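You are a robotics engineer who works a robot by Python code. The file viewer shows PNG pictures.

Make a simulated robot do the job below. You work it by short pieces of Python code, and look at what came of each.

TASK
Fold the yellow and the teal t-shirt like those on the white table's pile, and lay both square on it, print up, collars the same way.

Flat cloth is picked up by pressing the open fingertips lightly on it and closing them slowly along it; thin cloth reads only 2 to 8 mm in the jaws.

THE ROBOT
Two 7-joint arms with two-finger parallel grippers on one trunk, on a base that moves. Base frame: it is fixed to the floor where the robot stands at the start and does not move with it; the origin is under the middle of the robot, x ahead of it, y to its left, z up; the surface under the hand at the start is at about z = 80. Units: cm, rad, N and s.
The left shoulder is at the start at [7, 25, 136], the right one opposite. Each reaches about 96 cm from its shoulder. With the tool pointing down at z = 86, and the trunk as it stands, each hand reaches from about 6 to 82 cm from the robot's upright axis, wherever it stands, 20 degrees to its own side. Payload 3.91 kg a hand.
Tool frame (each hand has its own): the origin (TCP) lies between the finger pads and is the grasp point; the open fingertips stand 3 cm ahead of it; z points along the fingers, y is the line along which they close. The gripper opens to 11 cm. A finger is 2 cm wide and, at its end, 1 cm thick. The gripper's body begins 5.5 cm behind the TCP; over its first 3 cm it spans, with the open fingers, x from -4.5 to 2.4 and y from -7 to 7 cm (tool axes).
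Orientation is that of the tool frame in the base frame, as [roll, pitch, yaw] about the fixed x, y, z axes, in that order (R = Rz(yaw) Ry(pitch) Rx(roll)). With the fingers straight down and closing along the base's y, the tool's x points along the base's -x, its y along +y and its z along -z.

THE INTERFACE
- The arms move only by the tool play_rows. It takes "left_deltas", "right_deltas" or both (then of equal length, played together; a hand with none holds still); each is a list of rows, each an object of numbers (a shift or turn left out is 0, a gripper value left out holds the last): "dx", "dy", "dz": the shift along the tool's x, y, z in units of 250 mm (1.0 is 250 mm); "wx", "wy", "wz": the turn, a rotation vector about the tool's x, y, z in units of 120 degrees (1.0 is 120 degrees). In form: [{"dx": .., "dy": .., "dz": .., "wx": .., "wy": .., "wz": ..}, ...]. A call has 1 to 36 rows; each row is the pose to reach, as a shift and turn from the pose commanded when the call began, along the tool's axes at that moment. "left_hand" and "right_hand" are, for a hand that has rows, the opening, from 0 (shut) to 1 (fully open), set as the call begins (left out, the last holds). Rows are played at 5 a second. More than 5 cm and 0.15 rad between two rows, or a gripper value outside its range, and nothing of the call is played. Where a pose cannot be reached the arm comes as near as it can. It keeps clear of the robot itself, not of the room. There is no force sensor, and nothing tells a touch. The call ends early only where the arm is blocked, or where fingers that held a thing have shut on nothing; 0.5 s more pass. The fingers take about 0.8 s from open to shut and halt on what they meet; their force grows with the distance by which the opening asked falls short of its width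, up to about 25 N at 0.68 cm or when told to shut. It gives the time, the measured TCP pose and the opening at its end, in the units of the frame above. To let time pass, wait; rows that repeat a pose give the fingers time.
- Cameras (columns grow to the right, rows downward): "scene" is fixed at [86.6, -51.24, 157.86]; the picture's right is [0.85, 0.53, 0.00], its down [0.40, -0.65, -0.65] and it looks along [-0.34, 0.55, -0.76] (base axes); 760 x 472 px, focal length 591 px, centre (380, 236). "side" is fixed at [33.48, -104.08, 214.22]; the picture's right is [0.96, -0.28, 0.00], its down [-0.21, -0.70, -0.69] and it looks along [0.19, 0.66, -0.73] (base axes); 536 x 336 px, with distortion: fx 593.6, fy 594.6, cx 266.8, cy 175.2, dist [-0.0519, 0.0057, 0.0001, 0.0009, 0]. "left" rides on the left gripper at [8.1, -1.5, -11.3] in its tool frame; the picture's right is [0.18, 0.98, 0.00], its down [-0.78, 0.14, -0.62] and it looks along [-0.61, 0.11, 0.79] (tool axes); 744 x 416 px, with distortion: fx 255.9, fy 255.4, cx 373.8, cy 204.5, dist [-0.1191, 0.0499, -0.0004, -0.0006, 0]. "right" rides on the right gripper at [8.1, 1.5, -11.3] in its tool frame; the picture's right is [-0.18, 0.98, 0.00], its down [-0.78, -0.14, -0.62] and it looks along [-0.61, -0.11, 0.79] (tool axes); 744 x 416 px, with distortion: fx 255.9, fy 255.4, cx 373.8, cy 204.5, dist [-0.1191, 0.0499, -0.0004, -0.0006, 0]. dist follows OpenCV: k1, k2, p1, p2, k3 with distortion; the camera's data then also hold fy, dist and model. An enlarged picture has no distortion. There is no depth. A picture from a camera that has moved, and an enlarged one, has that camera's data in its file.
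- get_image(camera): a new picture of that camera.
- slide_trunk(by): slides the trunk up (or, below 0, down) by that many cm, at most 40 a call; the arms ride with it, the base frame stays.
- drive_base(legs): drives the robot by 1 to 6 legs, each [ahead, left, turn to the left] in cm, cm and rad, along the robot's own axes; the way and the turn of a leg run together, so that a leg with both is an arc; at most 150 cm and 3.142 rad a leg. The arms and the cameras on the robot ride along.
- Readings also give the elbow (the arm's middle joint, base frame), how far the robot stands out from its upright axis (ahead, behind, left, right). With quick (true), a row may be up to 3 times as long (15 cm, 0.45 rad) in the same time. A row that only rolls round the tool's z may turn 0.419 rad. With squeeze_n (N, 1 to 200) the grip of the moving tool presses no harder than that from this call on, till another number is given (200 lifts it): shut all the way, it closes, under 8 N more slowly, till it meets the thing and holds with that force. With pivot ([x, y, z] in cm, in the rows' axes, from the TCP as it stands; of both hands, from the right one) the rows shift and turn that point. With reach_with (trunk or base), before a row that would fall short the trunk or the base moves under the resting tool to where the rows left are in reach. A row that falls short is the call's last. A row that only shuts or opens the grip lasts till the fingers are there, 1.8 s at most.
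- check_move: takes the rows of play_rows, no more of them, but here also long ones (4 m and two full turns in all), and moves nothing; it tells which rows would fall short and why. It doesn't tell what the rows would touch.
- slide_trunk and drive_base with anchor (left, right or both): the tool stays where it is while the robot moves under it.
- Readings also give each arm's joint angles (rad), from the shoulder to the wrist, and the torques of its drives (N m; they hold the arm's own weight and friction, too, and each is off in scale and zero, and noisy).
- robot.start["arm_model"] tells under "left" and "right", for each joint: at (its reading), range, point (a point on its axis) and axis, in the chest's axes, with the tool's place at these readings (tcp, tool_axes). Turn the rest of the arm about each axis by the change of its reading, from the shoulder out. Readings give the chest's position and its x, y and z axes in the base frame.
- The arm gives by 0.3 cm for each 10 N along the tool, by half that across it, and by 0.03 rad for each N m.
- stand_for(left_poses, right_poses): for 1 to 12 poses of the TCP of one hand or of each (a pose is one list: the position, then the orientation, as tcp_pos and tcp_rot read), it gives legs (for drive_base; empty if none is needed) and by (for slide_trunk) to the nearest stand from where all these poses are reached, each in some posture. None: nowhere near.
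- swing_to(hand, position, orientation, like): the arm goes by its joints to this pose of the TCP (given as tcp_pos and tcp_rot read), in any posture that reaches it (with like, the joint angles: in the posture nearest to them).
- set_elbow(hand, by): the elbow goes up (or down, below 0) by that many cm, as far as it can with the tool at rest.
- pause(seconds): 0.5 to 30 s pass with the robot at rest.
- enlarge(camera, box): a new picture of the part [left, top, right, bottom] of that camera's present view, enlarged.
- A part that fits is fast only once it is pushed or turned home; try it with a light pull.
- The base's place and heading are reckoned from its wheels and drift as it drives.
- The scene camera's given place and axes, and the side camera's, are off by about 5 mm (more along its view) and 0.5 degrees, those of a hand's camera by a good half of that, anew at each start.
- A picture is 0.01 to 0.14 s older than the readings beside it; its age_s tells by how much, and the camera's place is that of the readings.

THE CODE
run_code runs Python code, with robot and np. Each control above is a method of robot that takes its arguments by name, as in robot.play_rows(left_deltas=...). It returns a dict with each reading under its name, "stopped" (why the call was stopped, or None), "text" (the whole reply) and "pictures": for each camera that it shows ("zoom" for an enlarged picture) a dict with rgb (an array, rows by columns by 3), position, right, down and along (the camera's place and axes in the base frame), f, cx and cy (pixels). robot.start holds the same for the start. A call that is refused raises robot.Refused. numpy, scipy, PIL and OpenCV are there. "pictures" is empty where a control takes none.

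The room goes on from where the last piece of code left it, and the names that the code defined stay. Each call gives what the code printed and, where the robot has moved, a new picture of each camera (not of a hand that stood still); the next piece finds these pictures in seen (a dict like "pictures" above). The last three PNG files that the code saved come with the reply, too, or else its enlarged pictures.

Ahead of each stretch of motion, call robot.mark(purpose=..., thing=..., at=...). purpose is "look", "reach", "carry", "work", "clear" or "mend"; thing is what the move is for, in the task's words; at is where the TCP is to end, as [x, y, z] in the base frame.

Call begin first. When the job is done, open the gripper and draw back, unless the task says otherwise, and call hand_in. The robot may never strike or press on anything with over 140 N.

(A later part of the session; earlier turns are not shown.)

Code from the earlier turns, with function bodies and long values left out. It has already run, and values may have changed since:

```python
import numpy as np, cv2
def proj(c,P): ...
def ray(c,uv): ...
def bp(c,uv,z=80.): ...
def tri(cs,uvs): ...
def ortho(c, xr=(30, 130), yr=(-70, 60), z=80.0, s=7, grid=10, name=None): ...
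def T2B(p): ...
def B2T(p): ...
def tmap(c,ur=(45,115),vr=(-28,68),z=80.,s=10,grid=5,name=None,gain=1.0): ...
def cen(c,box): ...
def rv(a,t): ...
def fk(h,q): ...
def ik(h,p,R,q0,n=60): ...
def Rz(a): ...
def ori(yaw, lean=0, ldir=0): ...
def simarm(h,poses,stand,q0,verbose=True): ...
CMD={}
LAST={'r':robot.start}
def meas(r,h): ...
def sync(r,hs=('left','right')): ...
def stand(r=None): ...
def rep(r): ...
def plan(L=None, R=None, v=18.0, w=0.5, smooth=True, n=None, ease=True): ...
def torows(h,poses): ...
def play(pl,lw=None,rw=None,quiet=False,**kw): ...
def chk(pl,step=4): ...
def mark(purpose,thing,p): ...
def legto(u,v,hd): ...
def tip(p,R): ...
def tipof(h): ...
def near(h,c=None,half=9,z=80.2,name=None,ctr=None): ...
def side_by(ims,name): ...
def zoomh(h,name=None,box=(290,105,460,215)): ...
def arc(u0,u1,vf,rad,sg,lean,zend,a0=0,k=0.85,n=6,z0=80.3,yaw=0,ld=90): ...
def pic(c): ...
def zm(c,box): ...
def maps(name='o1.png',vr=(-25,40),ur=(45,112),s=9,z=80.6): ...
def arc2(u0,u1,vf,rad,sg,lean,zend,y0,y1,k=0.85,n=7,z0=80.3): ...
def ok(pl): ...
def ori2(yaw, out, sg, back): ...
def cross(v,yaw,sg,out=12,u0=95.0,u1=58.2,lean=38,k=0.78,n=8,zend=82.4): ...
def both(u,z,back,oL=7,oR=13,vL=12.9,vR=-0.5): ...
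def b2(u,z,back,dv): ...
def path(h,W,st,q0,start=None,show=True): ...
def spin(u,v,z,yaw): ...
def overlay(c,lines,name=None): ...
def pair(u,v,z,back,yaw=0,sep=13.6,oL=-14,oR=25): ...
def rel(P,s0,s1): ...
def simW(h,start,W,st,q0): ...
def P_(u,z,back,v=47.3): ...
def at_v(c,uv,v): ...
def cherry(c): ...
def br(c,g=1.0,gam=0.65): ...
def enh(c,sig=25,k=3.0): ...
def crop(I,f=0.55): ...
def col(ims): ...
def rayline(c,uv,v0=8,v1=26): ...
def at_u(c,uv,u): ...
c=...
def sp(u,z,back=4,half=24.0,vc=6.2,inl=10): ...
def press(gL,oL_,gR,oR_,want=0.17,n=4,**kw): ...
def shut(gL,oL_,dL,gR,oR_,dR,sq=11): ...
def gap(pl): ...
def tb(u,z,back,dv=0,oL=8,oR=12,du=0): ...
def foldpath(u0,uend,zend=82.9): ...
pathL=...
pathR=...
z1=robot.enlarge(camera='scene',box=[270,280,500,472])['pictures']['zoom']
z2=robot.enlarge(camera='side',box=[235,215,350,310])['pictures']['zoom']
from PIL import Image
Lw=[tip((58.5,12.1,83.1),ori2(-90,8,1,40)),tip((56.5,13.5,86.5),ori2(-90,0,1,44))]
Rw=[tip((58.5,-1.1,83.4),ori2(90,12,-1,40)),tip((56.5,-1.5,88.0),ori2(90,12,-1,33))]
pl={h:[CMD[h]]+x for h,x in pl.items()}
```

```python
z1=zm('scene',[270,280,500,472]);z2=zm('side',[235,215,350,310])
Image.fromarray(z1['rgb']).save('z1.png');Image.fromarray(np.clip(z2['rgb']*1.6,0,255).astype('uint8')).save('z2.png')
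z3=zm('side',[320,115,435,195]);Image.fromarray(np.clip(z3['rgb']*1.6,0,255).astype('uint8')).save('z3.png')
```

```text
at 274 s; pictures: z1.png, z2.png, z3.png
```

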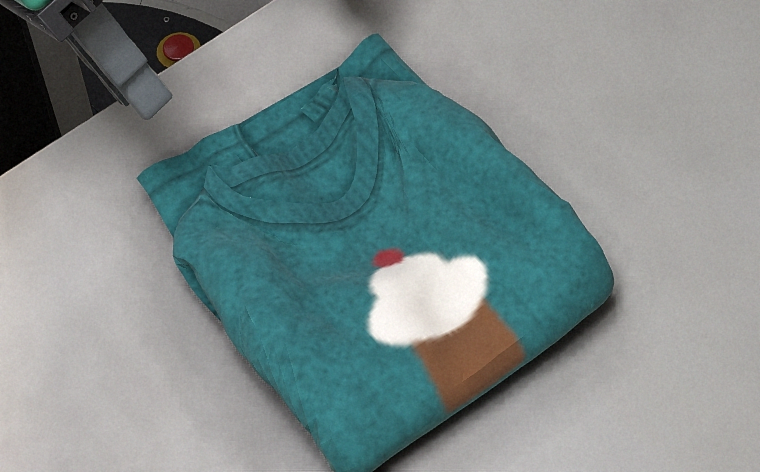

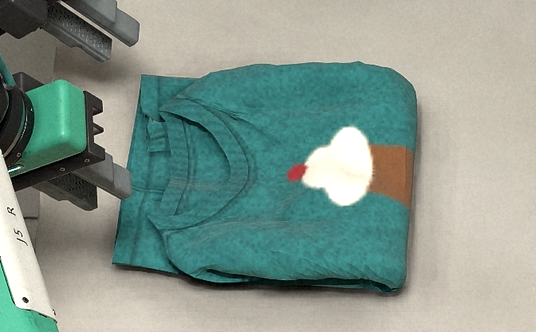

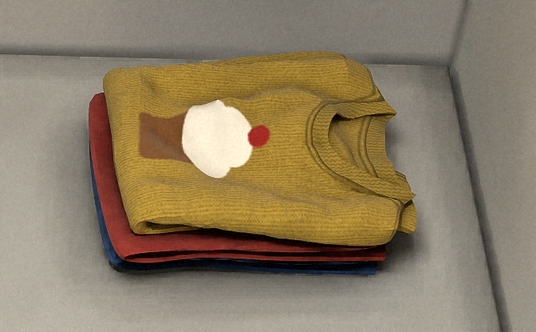

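```python
for n,a,b in [('collarR',(210,167),(148,225)),('collarL',(338,70),(159,108)),('hemR',(137,178),(112,262)),('hemL',(378,33),(140,74)),('cherry',(388,258),(297,173)),('neck',(340,210),(249,172))]:
    try:print(n,tri(z1,a,z2,b))
    except Exception as e:print(e);break
side_by([tmap(z1,ur=(53,84),vr=(-9,19),s=18,z=81.5,grid=2),tmap(z2,ur=(53,84),vr=(-9,19),s=18,z=81.5,gain=1.5,grid=2)],'m.png')
```

```text
tri() takes 2 positional arguments but 4 were given
at 274 s; pictures: m.png
```

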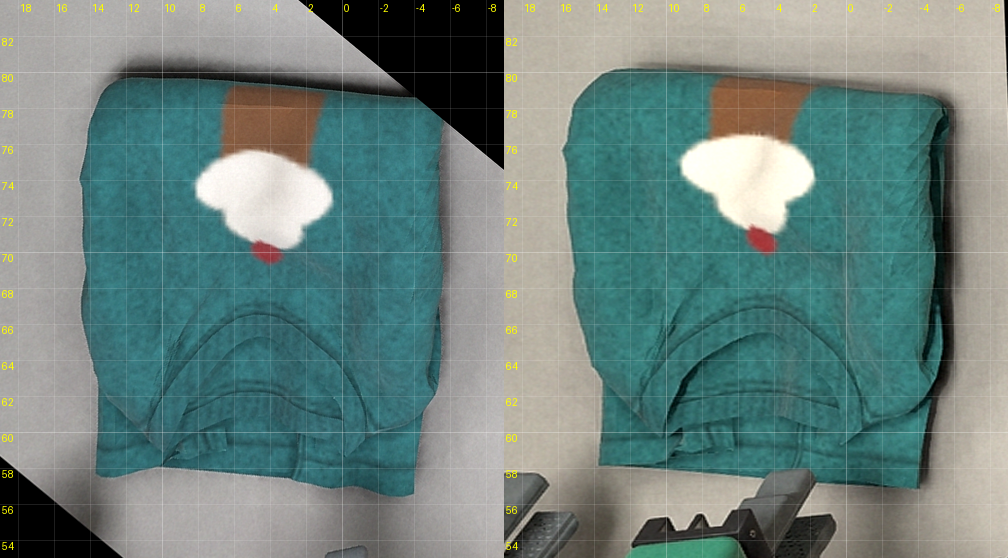

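```python
mark('reach','teal t-shirt',(37.5,-5,90.4))
r=robot.drive_base(legs=[legto(10,-3,3.2)]);sync(r);rep(r)
uc,vc=68.6,5.3
Rw=[tip((55,1,89.5),ori2(91,6,-1,15)),spin(66.5,5.0,87,92),spin(uc,vc,84.5,92)]
pl=plan(R=Rw,v=18);chk(pl)
pl2=plan(R=Rw+[spin(uc,vc,80.9,92),spin(uc,vc,80.9,0),spin(uc,vc,80.9,-91),spin(58,vc,80.9,-91)],v=18);chk(pl2)
```

```text
t 275.6 stopped None stand [ 10.2  -2.5   3.1 135.9]
  left [37.1  11.14 88.76] d [0. 0. 0.] rot err 0.000 w 2.01 elb [ 37.  45. 110.] q [ 0.75  0.59 -2.15  2.27 -0.35 -1.71  0.39] tq [16.1  3.5  2.4  7.3 -0.8 -0.3  0. ]
  right [37.73 -4.39 90.47] d [0. 0. 0.] rot err 0.000 w 1.96 elb [ 40. -43. 106.] q [ 0.63  0.49 -1.87  2.26 -0.15 -1.61  0.29] tq [12.   1.1  4.2  7.2 -0.4  0.  -0. ]
right 12 rows; max err 0.000 max elbow v -27 min elbow z 107 end q [ 0.98  0.1  -1.46  1.17  0.99 -1.38 -0.45] elb [ 52. -27. 114.]
every row is in reach
right 48 rows; max err 0.000 max elbow v -22 min elbow z 101 end q [ 0.5   0.03 -0.98  1.4   0.45 -1.67  2.6 ] elb [ 38. -26. 101.]
right hand would fall short: row 32, 33, 34, 35, 36 (row 32: joint 7 at its end (1 is at the shoulder); short by 0.0 cm and 0.628 rad; another posture of the arm reaches the last pose; with reach_with the robot looks for a place from which the rows are in reach)
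at 276 s; pictures: scene, right, left, side
```

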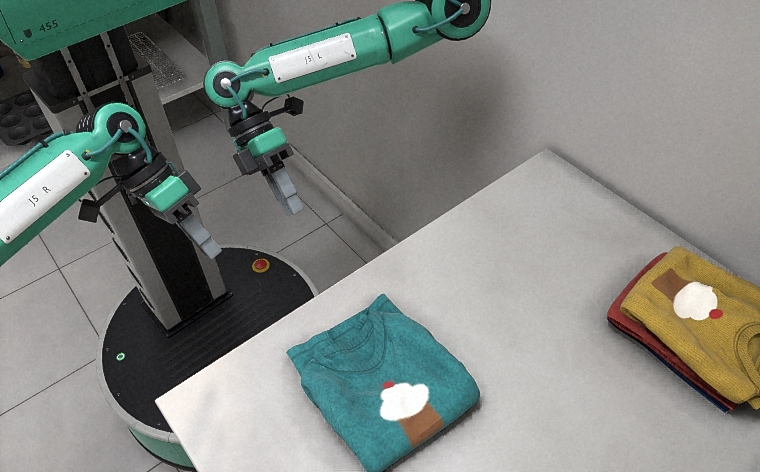

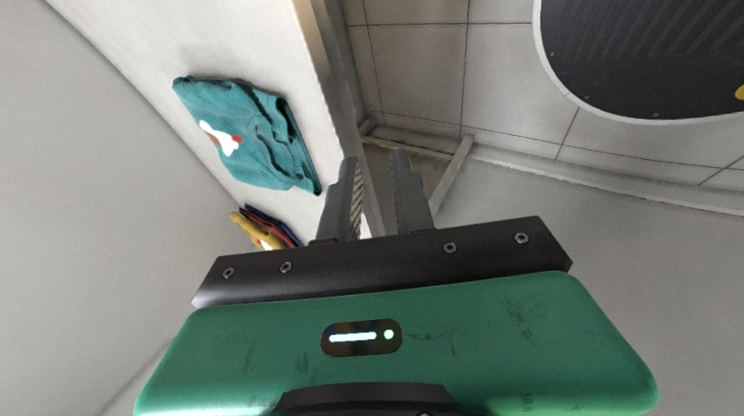

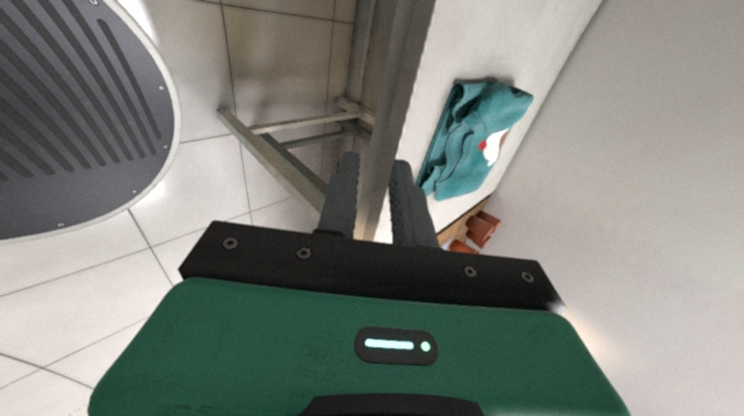

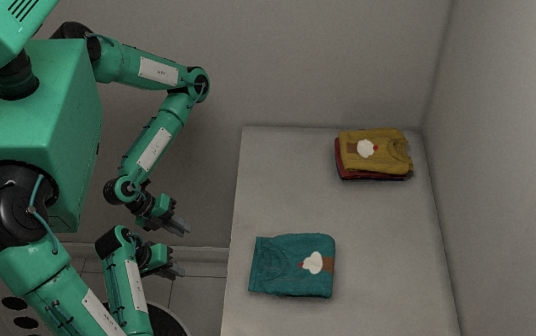

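```python
print([j['range'] for j in robot.start['arm_model']['right']['joints']] if 'joints' in robot.start['arm_model']['right'] else robot.start['arm_model']['right'])
Rw=[tip((55,1,89.5),ori2(91,6,-1,15)),spin(66.3,5.0,88,92),spin(uc,vc,86,92)]
pl=plan(R=Rw,v=20)
mark('reach','teal t-shirt',Rw[-1][0]);r=play(pl,rw=9)
c=r['pictures']['right']
tmap(c,ur=(53,84),vr=(-9,19),s=18,z=81.8,grid=2,name='m.png');
```

```text
{'at': [1.05139, 1.0849, -1.03655, 1.90381, 1.37008, -1.7078, 0.73915], 'range': [[-1.15192, 2.96706], [-0.40143, 2.56563], [-2.56563, 2.56563], [0.03491, 2.51327], [-2.86234, 2.86234], [-2.00713, 2.00713], [-3.00197, 3.00197]], 'point': [[6.5, -17.34, 0.07], [6.5, -24.9, 0.08], [11.37, -35.51, -2.68], [24.57, -59.47, -8.97], [34.58, -52.96, -7.72], [52.95, -36.13, -4.23], [52.97, -36.13, -9.73]], 'axis': [[0.0, -1.0, 0.0008], [-0.4932, -0.0007, -0.8699], [0.4062, -0.8845, -0.2296], [0.0327, -0.2371, 0.9709], [0.7302, 0.669, 0.1387], [0.6753, -0.7376, 0.0026], [0.0033, -0.0004, -1.0]], 'slides': [False, False, False, False, False, False, False], 'tcp': [53.02, -36.13, -23.23], 'tool_axes': [[-1.0, -0.0023, -0.0033], [-0.0023, 1.0, -0.0004], [0.0033, -0.0004, -1.0]]}
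t 278.8 stopped None stand [ 10.5  -2.4   3.1 136. ]
  left [37.17 11.2  88.73] d [ 0.08  0.06 -0.03] rot err 0.003 w 2.01 elb [ 37.  45. 110.] q [ 0.75  0.59 -2.15  2.27 -0.35 -1.71  0.39] tq [15.9  2.5  1.7  7.9 -0.9 -0.4 -0. ]
  right [68.54  5.21 88.9 ] d [ 0.02 -0.09 -0.1 ] rot err 0.005 w 9.03 elb [ 52. -28. 114.] q [ 0.98  0.12 -1.42  1.23  0.96 -1.44 -0.43] tq [25.3 -3.2  7.8  4.6  0.  -0.1  0. ]
Traceback (most recent call last):
  File "code119", line 5, in <module>
    c=r['pictures']['right']
      ~~~~~~~~~~~~~^^^^^^^^^
KeyError: 'right'
at 279 s; pictures: scene, right, side
```

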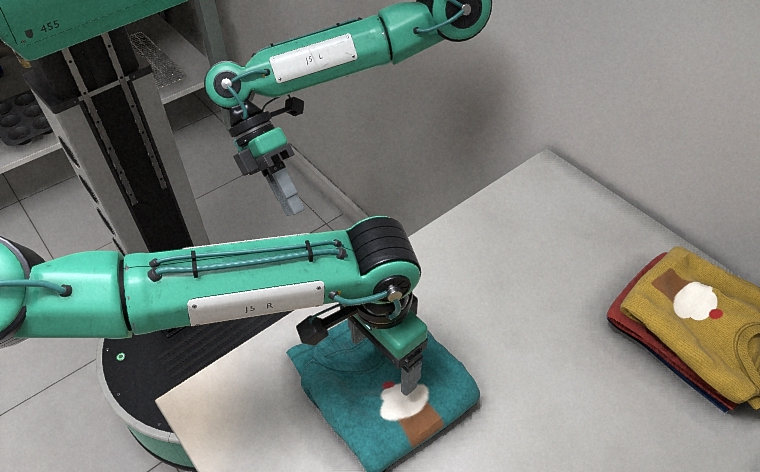

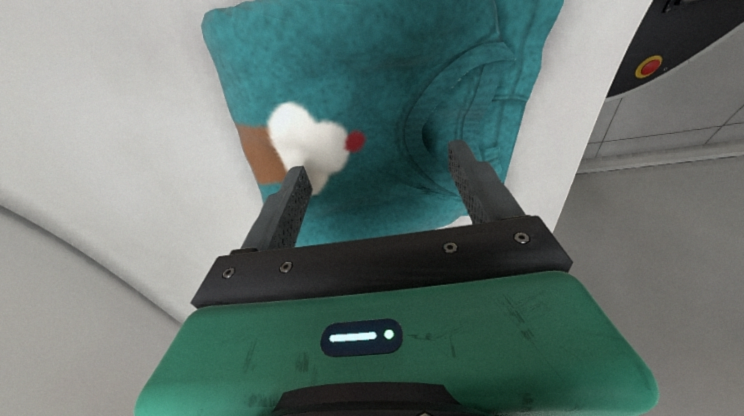

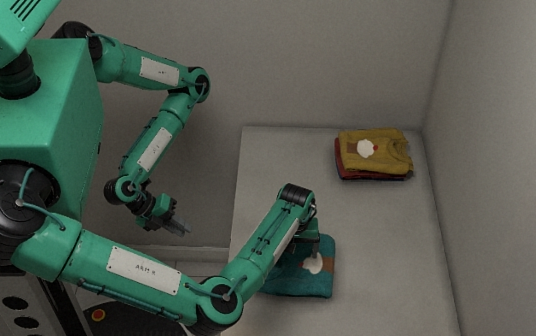

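```python
c=seen['right']
tmap(c,ur=(47,84),vr=(-9,19),s=18,z=82.2,grid=2,name='m.png');
print(B2T(tri([c,z1,z2],[(355,141),(388,258),(297,173)])[0]),B2T(tri([z1,z2],[(388,258),(297,173)])[0]))
print(B2T(bp(c,[(578,172),(606,100)],80.3)))
```

```text
[70.35530375  4.2944545  82.20140488] [70.60805903  3.70187544 82.90159281]
[[50.48717083 11.01851614 80.3       ]
 [50.55977882  4.5254045  80.3       ]]
at 279 s; pictures: m.png
```

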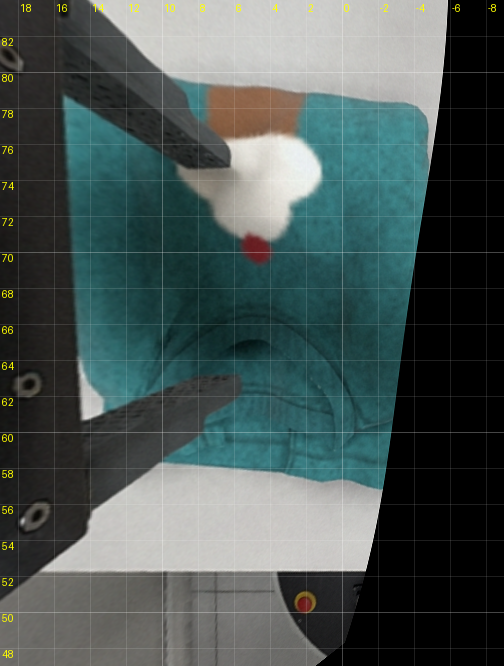

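```python
uc,vc=68.5,5.0
d0=meas(LAST['r'],'right')[0][2]-CMD['right'][0][2]
mark('reach','teal t-shirt',spin(uc,vc,80.9,92)[0]);r=play(plan(R=[spin(uc,vc,80.9,92)],n=6))
print('give',meas(r,'right')[0][2]-CMD['right'][0][2]-d0)
chk(plan(R=[spin(uc,vc,80.9,0),spin(uc,vc,80.9,-85)],w=0.6))
```

```text
t 280.4 stopped None stand [ 10.5  -2.4   3.1 135.8]
  left [37.15 11.19 88.73] d [ 0.06  0.05 -0.03] rot err 0.003 w 2.01 elb [ 37.  45. 110.] q [ 0.75  0.59 -2.15  2.27 -0.35 -1.72  0.39] tq [15.7  2.5  1.9  7.3 -0.8 -0.3  0. ]
  right [68.48  4.85 83.88] d [ 0.06 -0.15 -0.02] rot err 0.003 w 9.03 elb [ 51. -27. 112.] q [ 0.93  0.09 -1.46  1.13  0.94 -1.34 -0.47] tq [22.4 -2.8  5.8  4.   0.1 -0.1  0. ]
give 0.07999999999998408
right 28 rows; max err 0.000 max elbow v -22 min elbow z 105 end q [ 0.66 -0.05 -0.9   1.06  0.49 -1.57  2.32] elb [ 44. -22. 105.]
every row is in reach
at 281 s; pictures: scene, right, side
```

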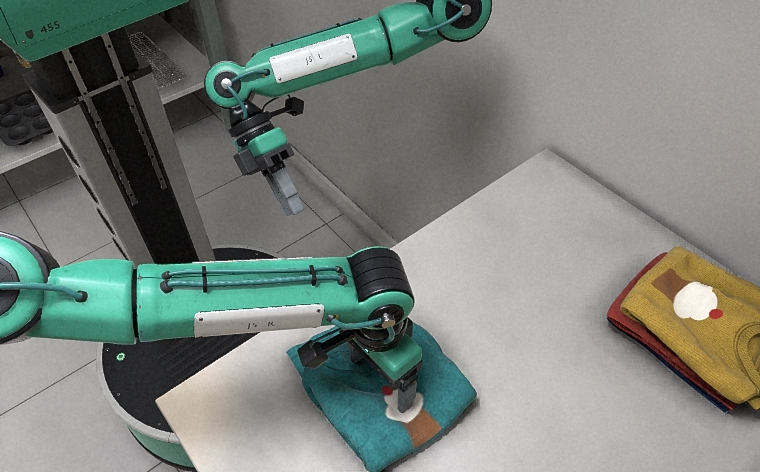

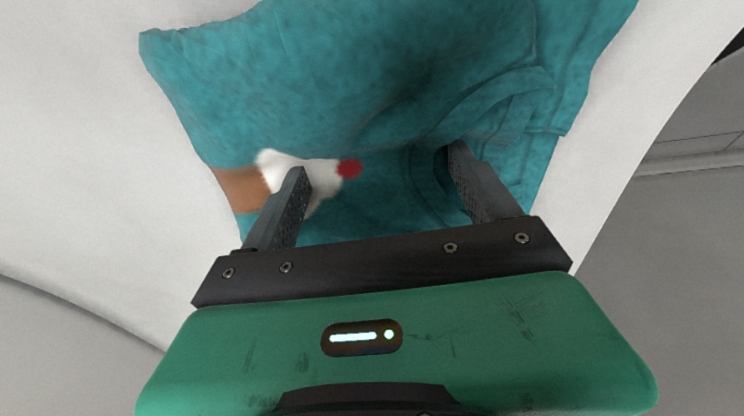

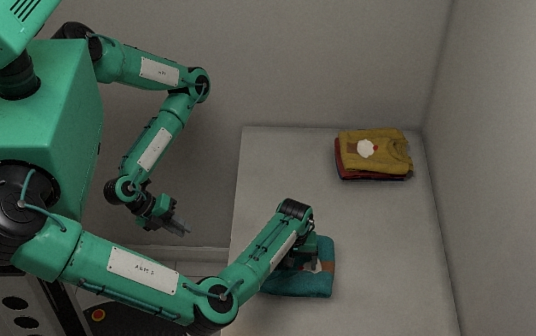

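```python
mark('work','teal t-shirt',spin(uc,vc,80.82,0)[0]);r=play(plan(R=[spin(uc,vc,80.82,85),spin(uc,vc,80.82,0)],w=0.6))
print('give',meas(r,'right')[0][2]-CMD['right'][0][2]-d0);maps(z=81.5)
```

```text
t 284.6 stopped None stand [ 10.5  -2.4   3.1 135.9]
  left [37.17 11.21 88.73] d [ 0.07  0.07 -0.03] rot err 0.003 w 2.01 elb [ 37.  45. 110.] q [ 0.75  0.59 -2.15  2.27 -0.35 -1.72  0.39] tq [15.4  2.6  1.4  7.7 -0.8 -0.5 -0. ]
  right [68.56  4.99 83.8 ] d [ 0.06 -0.08 -0.02] rot err 0.009 w 9.04 elb [ 48. -25. 109.] q [ 0.8   0.03 -1.19  1.09  0.72 -1.49  1.01] tq [20.9 -4.3  4.7  5.4  0.4  0.2  0.1]
give 0.0799999999999983
at 285 s; pictures: scene, right, side, o1.png
```

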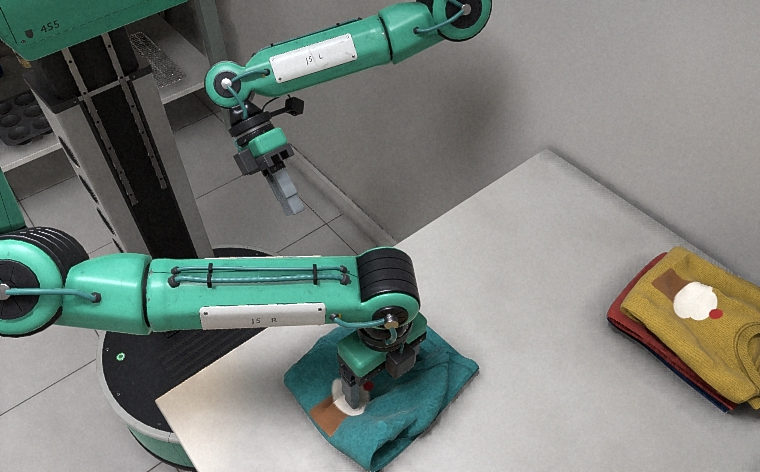

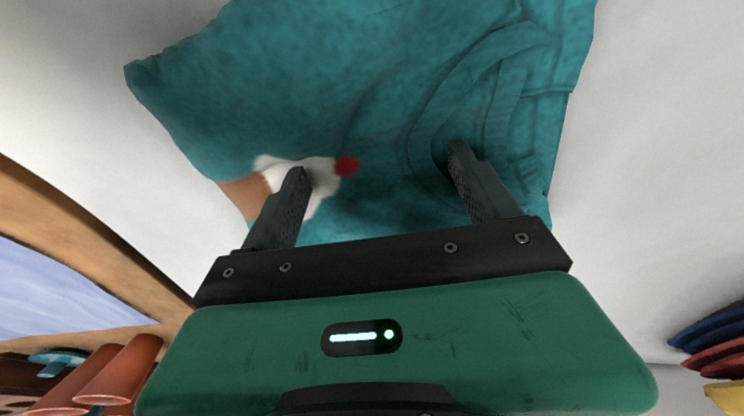

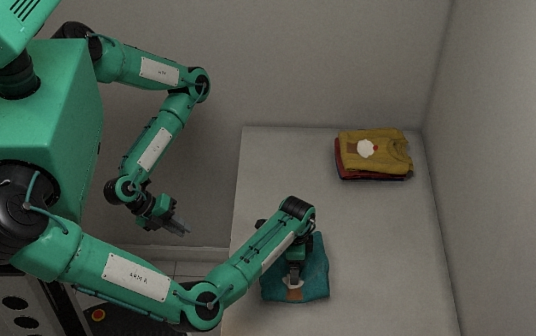

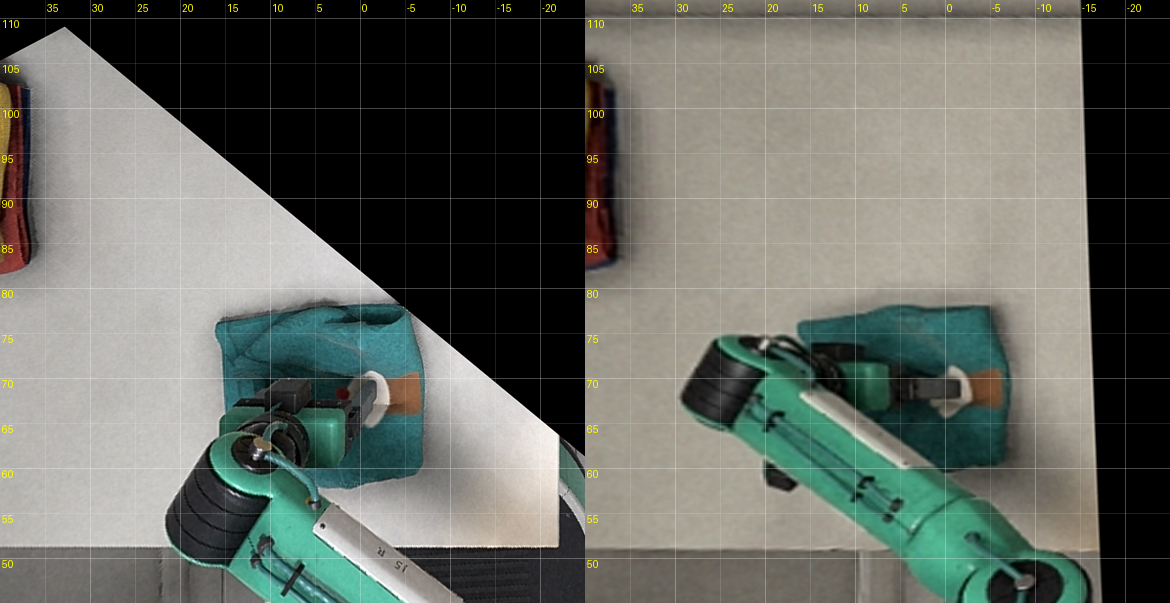

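```python
pl=plan(R=[spin(67.5,vc,80.82,-55),spin(63,vc,80.82,-93)],w=0.6,v=10);assert ok(pl)
mark('work','teal t-shirt',spin(63,vc,80.82,-93)[0]);r=play(pl)
print('give',meas(r,'right')[0][2]-CMD['right'][0][2]-d0);maps(z=81.5)
tmap(pic('left'),ur=(45,80),vr=(-9,19),s=16,z=81.5,grid=2,name='m.png');
```

```text
t 291.4 stopped None stand [ 10.5  -2.4   3.1 135.9]
  left [37.17 11.21 88.73] d [ 0.07  0.07 -0.03] rot err 0.003 w 2.01 elb [ 37.  45. 110.] q [ 0.75  0.59 -2.15  2.27 -0.35 -1.71  0.39] tq [15.4  2.6  1.9  8.3 -0.8 -0.3  0.2]
  right [63.15  4.98 83.89] d [ 0.07 -0.02  0.07] rot err 0.008 w 9.01 elb [ 40. -24. 102.] q [ 0.54 -0.02 -0.88  1.28  0.42 -1.66  2.52] tq [17.1 -5.9  2.6  6.9  0.   0.1  0.1]
give 0.1700000000000017
at 292 s; pictures: scene, right, side, o1.png, m.png
```

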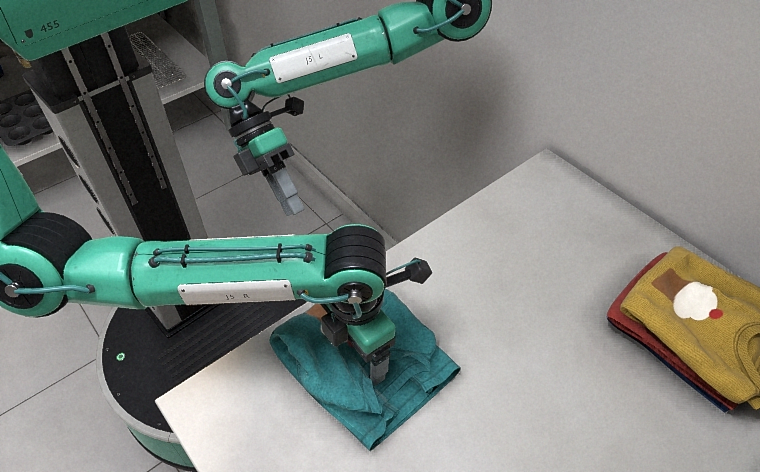

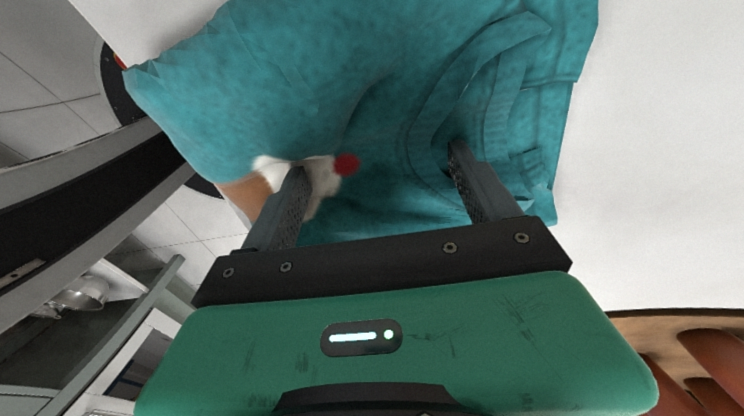

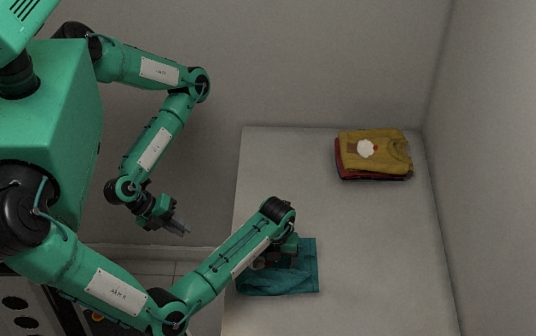

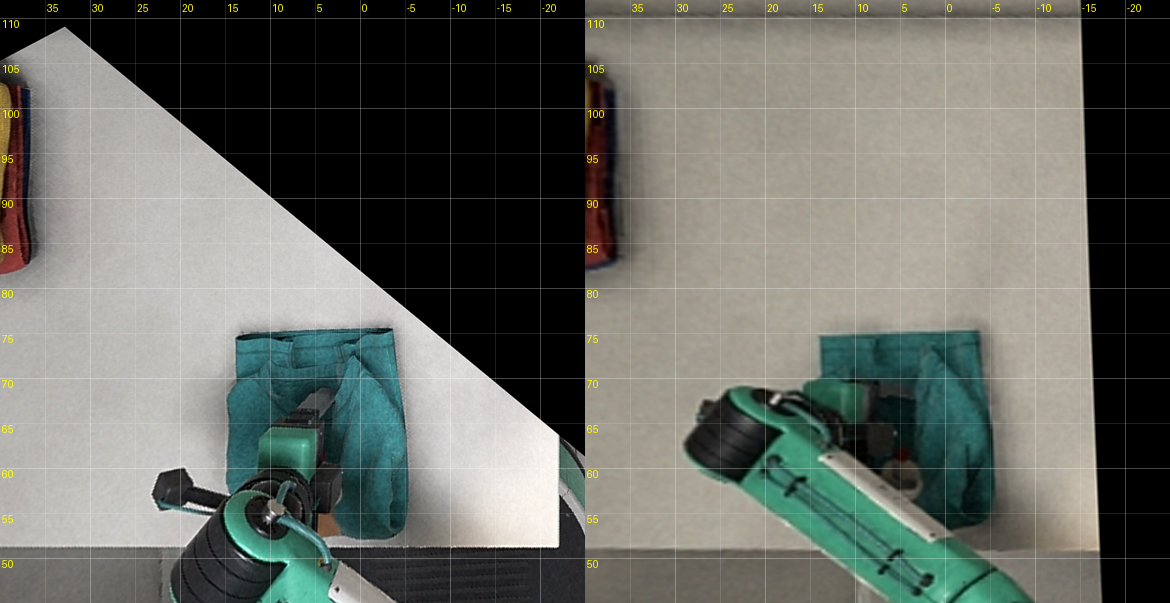

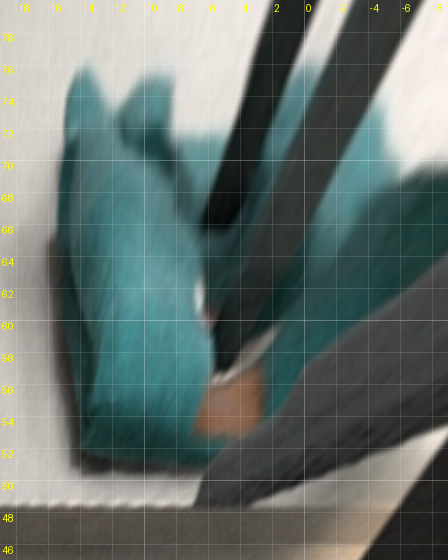

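```python
mark('work','teal t-shirt',spin(57.9,vc,80.85,-95)[0]);r=play(plan(R=[spin(57.9,vc,80.85,-95)],v=8))
Rw=[spin(57.9,vc,86,-95),tip((54,2,89.5),ori2(-60,3,-1,8)),tip((49,-2,89.5),ori2(0,10,-1,25))]
pl=plan(R=Rw,v=14,w=0.7);chk(pl);assert ok(pl)
mark('clear','teal t-shirt',Rw[-1][0]);r=play(pl);maps(z=81.5)
z1=zm('scene',[240,270,470,460]);z2=zm('side',[210,215,325,310])
side_by([tmap(z1,ur=(43,74),vr=(-9,19),s=18,z=81.5,grid=2),tmap(z2,ur=(43,74),vr=(-9,19),s=18,z=81.5,gain=1.5,grid=2)],'m.png')
Image.fromarray(z1['rgb']).save('z1.png')
```

```text
t 293.9 stopped None stand [ 10.4  -2.4   3.1 135.9]
  left [37.17 11.21 88.73] d [ 0.07  0.07 -0.03] rot err 0.003 w 2.01 elb [ 37.  45. 110.] q [ 0.75  0.59 -2.15  2.27 -0.35 -1.71  0.39] tq [15.3  2.6  2.1  6.9 -0.8 -0.6  0. ]
  right [58.05  4.93 83.92] d [ 0.07 -0.06  0.07] rot err 0.004 w 9.01 elb [ 37. -25. 100.] q [ 0.44  0.01 -0.91  1.43  0.38 -1.71  2.62] tq [15.2 -6.3  2.5  6.9  0.2 -0.1  0. ]
right 17 rows; max err 0.000 max elbow v -25 min elbow z 100 end q [ 0.64  0.49 -1.51  2.14  0.23 -1.51  1.59] elb [ 41. -43. 107.]
every row is in reach
t 298.3 stopped None stand [ 10.4  -2.5   3.1 135.8]
  left [37.18 11.16 88.74] d [ 0.08  0.02 -0.02] rot err 0.002 w 2.01 elb [ 37.  45. 110.] q [ 0.75  0.59 -2.15  2.27 -0.35 -1.71  0.39] tq [15.3  1.8  1.3  8.3 -0.8 -0.4  0. ]
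  right [47.79 -2.62 92.1 ] d [ 0.04 -0.1  -0.08] rot err 0.006 w 9.03 elb [ 42. -43. 107.] q [ 0.66  0.49 -1.53  2.15  0.24 -1.52  1.61] tq [15.   0.3  5.9  6.4 -0.3  0.  -0. ]
at 298 s; pictures: scene, right, side, o1.png, m.png, z1.png
```

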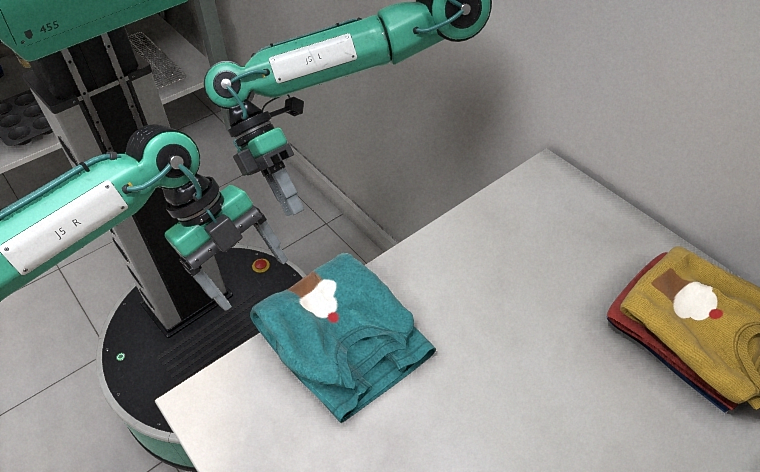

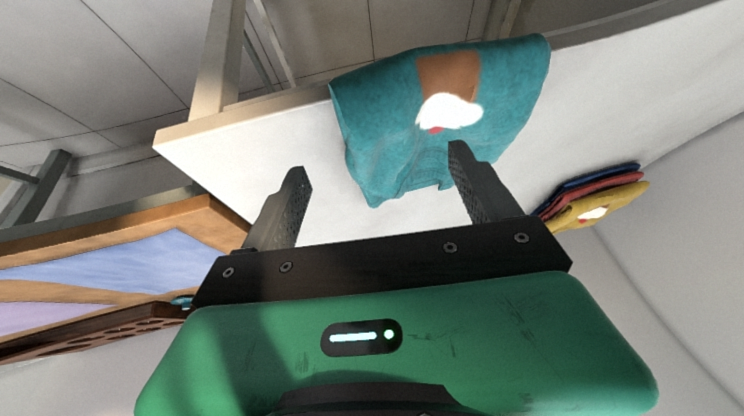

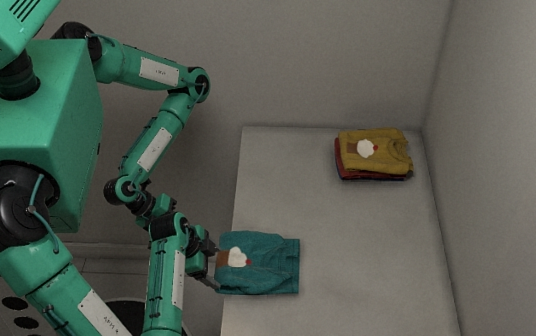

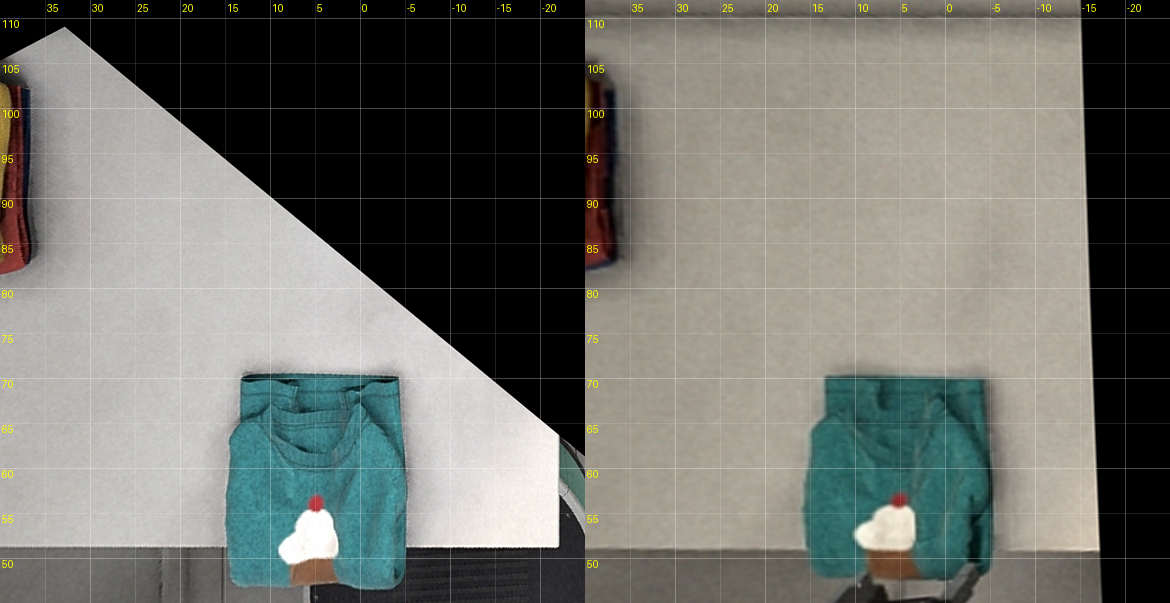

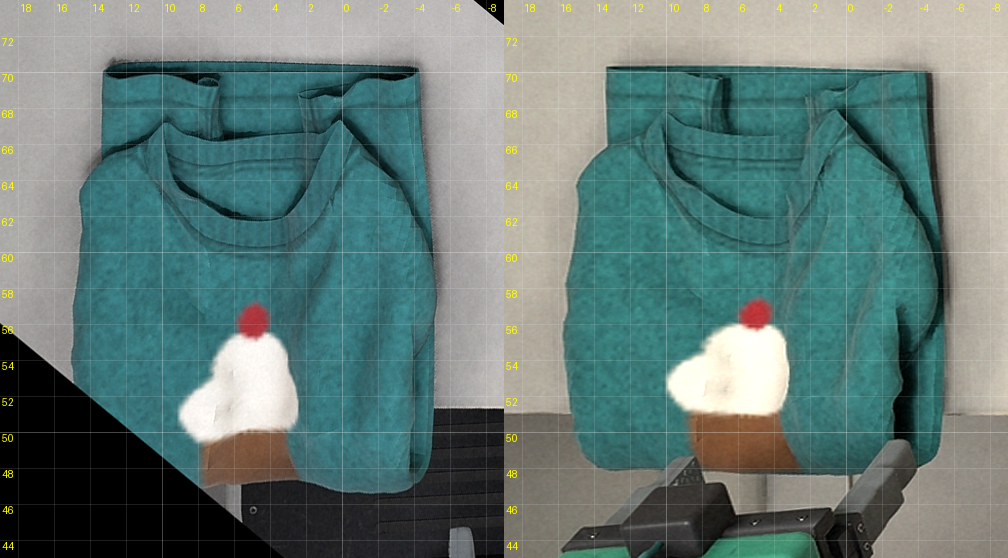

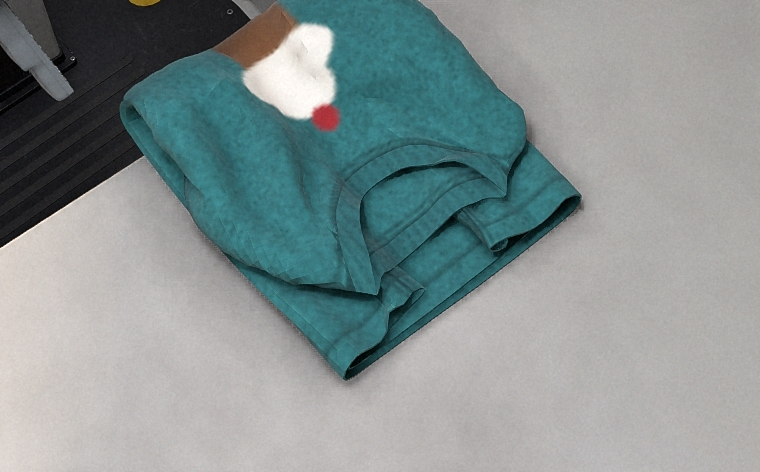

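```python
r=LAST['r'];st=stand(r)
vc=5.3
for back in(60,70,78,85):
  for oL_,oR_ in((-14,25),(-5,15),(-20,30)):
    a=pair(43.5,vc,83,back,0,13.6,oL_,oR_);b=pair(50,vc,81,back,0,13.6,oL_,oR_)
    pl=plan(L=[tip((41,12,85),ori2(-90,oL_/2,1,50)),a[0],b[0]],R=[tip((45,-2,87),ori2(50,oR_*0.7,-1,back*0.7)),a[1],b[1]],v=14,w=0.6)
    s=''
    for h,x in pl.items():
        o=simarm(h,x,st,np.array(r[h+'_joint angles']),False)
        s+=' | %s err %.3f q %s elb %s'%(h[0],max(a_[1] for a_ in o),np.round(o[-1][0],2),np.round(o[-1][2][3]))
    print(back,oL_,oR_,ok(pl),s)
```

```text
60 -14 25 True  | l err 0.000 q [ 0.72  0.44 -2.06  1.85 -0.4  -1.78  0.46] elb [ 38.  40. 107.] | r err 0.000 q [ 0.93  0.32 -2.36  1.84 -0.58 -1.4   0.78] elb [ 49. -37. 112.]
60 -5 15 True  | l err 0.000 q [ 0.76  0.5  -2.12  1.89 -0.48 -1.64  0.51] elb [ 39.  42. 109.] | r err 0.000 q [ 0.94  0.22 -2.37  1.83 -0.38 -1.59  0.77] elb [ 50. -33. 112.]
60 -20 30 True  | l err 0.000 q [ 0.65  0.41 -1.97  1.8  -0.4  -1.86  0.41] elb [ 37.  38. 106.] | r err 0.000 q [ 0.92  0.38 -2.34  1.84 -0.69 -1.3   0.8 ] elb [ 48. -39. 112.]
70 -14 25 True  | l err 0.000 q [ 0.68  0.4  -2.1   1.76 -0.56 -1.85  0.54] elb [ 38.  38. 106.] | r err 0.000 q [ 0.89  0.27 -2.41  1.75 -0.7  -1.54  0.79] elb [ 48. -35. 110.]
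70 -5 15 True  | l err 0.000 q [ 0.72  0.47 -2.16  1.8  -0.65 -1.72  0.57] elb [ 38.  41. 108.] | r err 0.000 q [ 0.9   0.17 -2.42  1.73 -0.51 -1.71  0.79] elb [ 49. -31. 110.]
70 -20 30 True  | l err 0.000 q [ 0.55  0.41 -1.92  1.72 -0.64 -1.87  0.42] elb [ 34.  38. 104.] | r err 0.000 q [ 0.89  0.32 -2.4   1.75 -0.8  -1.44  0.8 ] elb [ 48. -37. 111.]
78 -14 25 True  | l err 0.000 q [ 0.6   0.4  -2.05  1.67 -0.75 -1.87  0.55] elb [ 35.  38. 104.] | r err 0.000 q [ 0.86  0.23 -2.45  1.67 -0.79 -1.64  0.78] elb [ 47. -33. 109.]
78 -5 15 True  | l err 0.000 q [ 0.69  0.43 -2.19  1.71 -0.77 -1.79  0.62] elb [ 37.  39. 107.] | r err 0.000 q [ 0.86  0.13 -2.46  1.65 -0.59 -1.8   0.79] elb [ 48. -29. 109.]
78 -20 30 True  | l err 0.000 q [ 0.48  0.39 -1.88  1.63 -0.81 -1.88  0.46] elb [ 32.  37. 102.] | r err 0.000 q [ 0.86  0.28 -2.44  1.67 -0.89 -1.54  0.79] elb [ 47. -35. 110.]
85 -14 25 True  | l err 0.000 q [ 0.53  0.39 -2.    1.58 -0.9  -1.88  0.57] elb [ 33.  38. 103.] | r err 0.000 q [ 0.83  0.2  -2.48  1.59 -0.86 -1.71  0.77] elb [ 47. -32. 108.]
85 -5 15 True  | l err 0.000 q [ 0.66  0.4  -2.21  1.62 -0.86 -1.85  0.67] elb [ 37.  38. 106.] | r err 0.000 q [ 0.81  0.12 -2.47  1.56 -0.69 -1.86  0.77] elb [ 46. -29. 107.]
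85 -20 30 True  | l err 0.000 q [ 0.43  0.38 -1.85  1.55 -0.95 -1.88  0.5 ] elb [ 30.  37. 101.] | r err 0.000 q [ 0.83  0.24 -2.46  1.6  -0.95 -1.62  0.78] elb [ 47. -34. 109.]
at 298 s; pictures: scene, side
```

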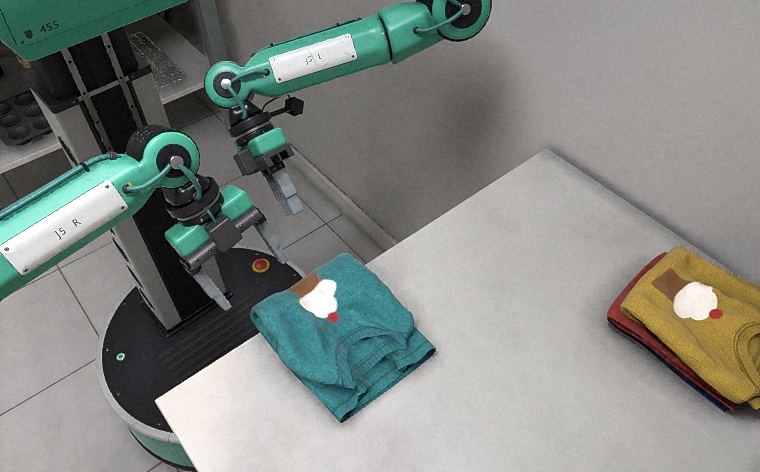

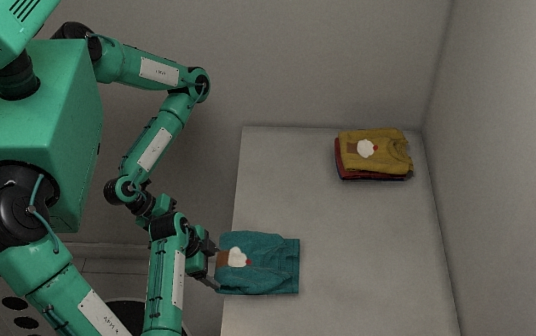

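```python
cR=pic('right');cL=pic('left')
side_by([tmap(cR,ur=(43,74),vr=(-9,19),s=16,z=81.2,grid=2),tmap(cL,ur=(43,74),vr=(-9,19),s=16,z=81.2,grid=2)],'m.png')
side_by([br(cL,1.0) if False else Image.fromarray(cL['rgb'])],'l.png') if False else Image.fromarray(cL['rgb']).save('l.png')
```

```text
at 298 s; pictures: m.png, l.png
```

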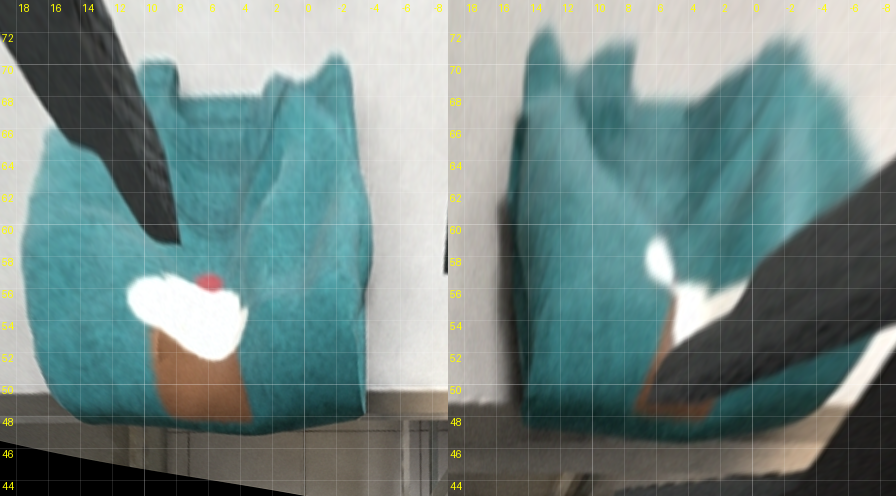

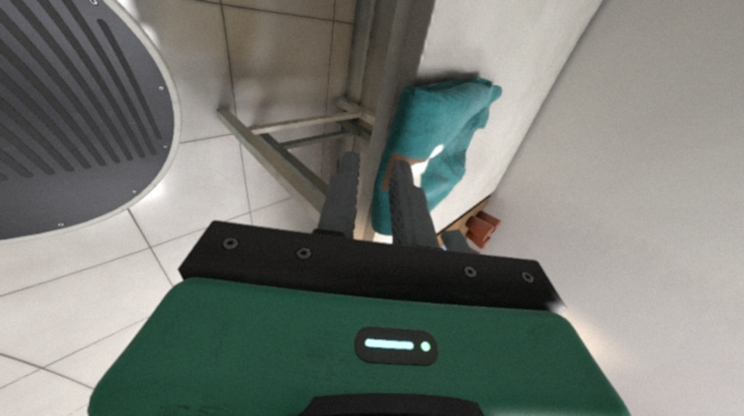

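```python
vc=5.25;BK=78
a=pair(45.3,vc-0.9,82.0,BK)
Lw=[tip((41.5,10.8,84.8),ori2(-90,-7,1,60)),a[0]];Rw=[tip((43.5,-3.2,87),ori2(50,17,-1,52)),(a[1][0]+np.array([0,-0.7,0.3]),a[1][1])]
pl=plan(L=Lw,R=Rw,v=14,w=0.7);chk(pl);print(gap(pl))
def clear(pl,w):
    for h,x in pl.items():
        out=[]
        for p,R in x:
            pts=np.array([p+R@np.array([sx,sy*(w/2+t),sz]) for sx in(-1,1) for sy in(-1,1) for t in(0,1) for sz in(3,0,-3)])
            d=np.maximum(np.maximum(np.array([47,-4.2,79.5])-pts,pts-np.array([70,14.8,84.3])),0)
            out.append(np.linalg.norm(d,axis=1).min())
        print(h,np.round(out,1))
clear(pl,7.5)
```

```text
left 18 rows; max err 0.000 max elbow v 45 min elbow z 104 end q [ 0.6   0.36 -2.15  1.73 -0.74 -2.01  0.56] elb [ 35.  37. 104.]
right 18 rows; max err 0.000 max elbow v -34 min elbow z 107 end q [ 0.82  0.25 -2.48  1.76 -0.84 -1.74  0.73] elb [ 46. -34. 108.]
every row is in reach
[15. 16. 16. 16. 16. 15. 15. 15. 15. 15. 15. 15. 15. 15. 15. 15. 15. 15.]
left [7.1 7.  6.9 6.7 6.5 6.2 5.9 5.6 5.2 4.9 4.5 4.  3.5 3.  2.4 1.9 1.6 1.5]
right [4.5 4.5 4.6 4.8 4.9 5.  5.  4.9 4.7 4.5 4.3 4.1 3.7 3.2 2.6 2.1 1.8 1.7]
at 298 s; pictures: scene, side
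```

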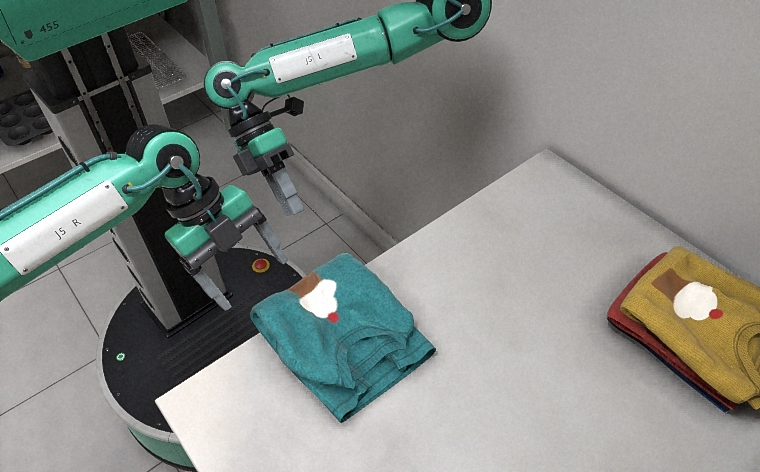

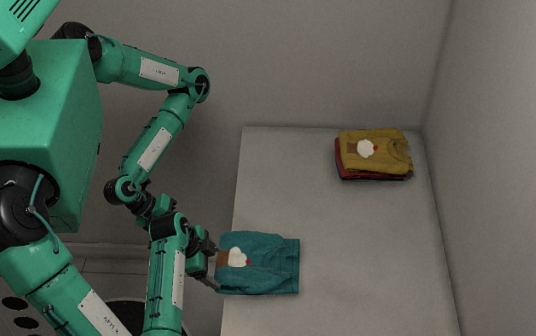

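```python
a=pair(45.3,vc-0.9,82.3,72)
Lw=[tip((41.5,10.8,84.8),ori2(-90,-7,1,58)),a[0]];Rw=[tip((43.5,-3.2,87),ori2(50,17,-1,50)),(a[1][0]+np.array([0,-0.7,0.3]),a[1][1])]
pl=plan(L=Lw,R=Rw,v=14,w=0.7);clear(pl,7.5);assert ok(pl)
mark('reach','teal t-shirt',a[0][0]);r=play(pl,lw=7.5,rw=7.5)
```

```text
left [7.1 7.  6.9 6.6 6.4 6.1 5.7 5.4 5.  4.6 4.1 3.5 3.  2.3 1.9 1.6 1.5]
right [4.5 4.5 4.6 4.7 4.9 4.9 4.9 4.8 4.5 4.4 4.1 3.7 3.2 2.7 2.2 1.9 1.7]
t 302.5 stopped None stand [ 10.4  -2.5   3.1 135.9]
  left [42.65 10.38 83.12] d [ 0.12 -0.04 -0.08] rot err 0.003 w 7.47 elb [ 26.  41. 102.] q [ 0.34  0.49 -1.77  1.81 -0.94 -1.76  0.31] tq [10.8  0.7  0.8  8.7 -1.1 -0.5  0. ]
  right [42.81 -4.5  83.36] d [ 0.1  -0.08 -0.08] rot err 0.005 w 7.52 elb [ 40. -42. 106.] q [ 0.64  0.46 -2.16  1.84 -0.97 -1.47  0.55] tq [11.4  1.1  3.2  7.2 -0.8 -0.5  0. ]
at 303 s; pictures: scene, right, left, side
```

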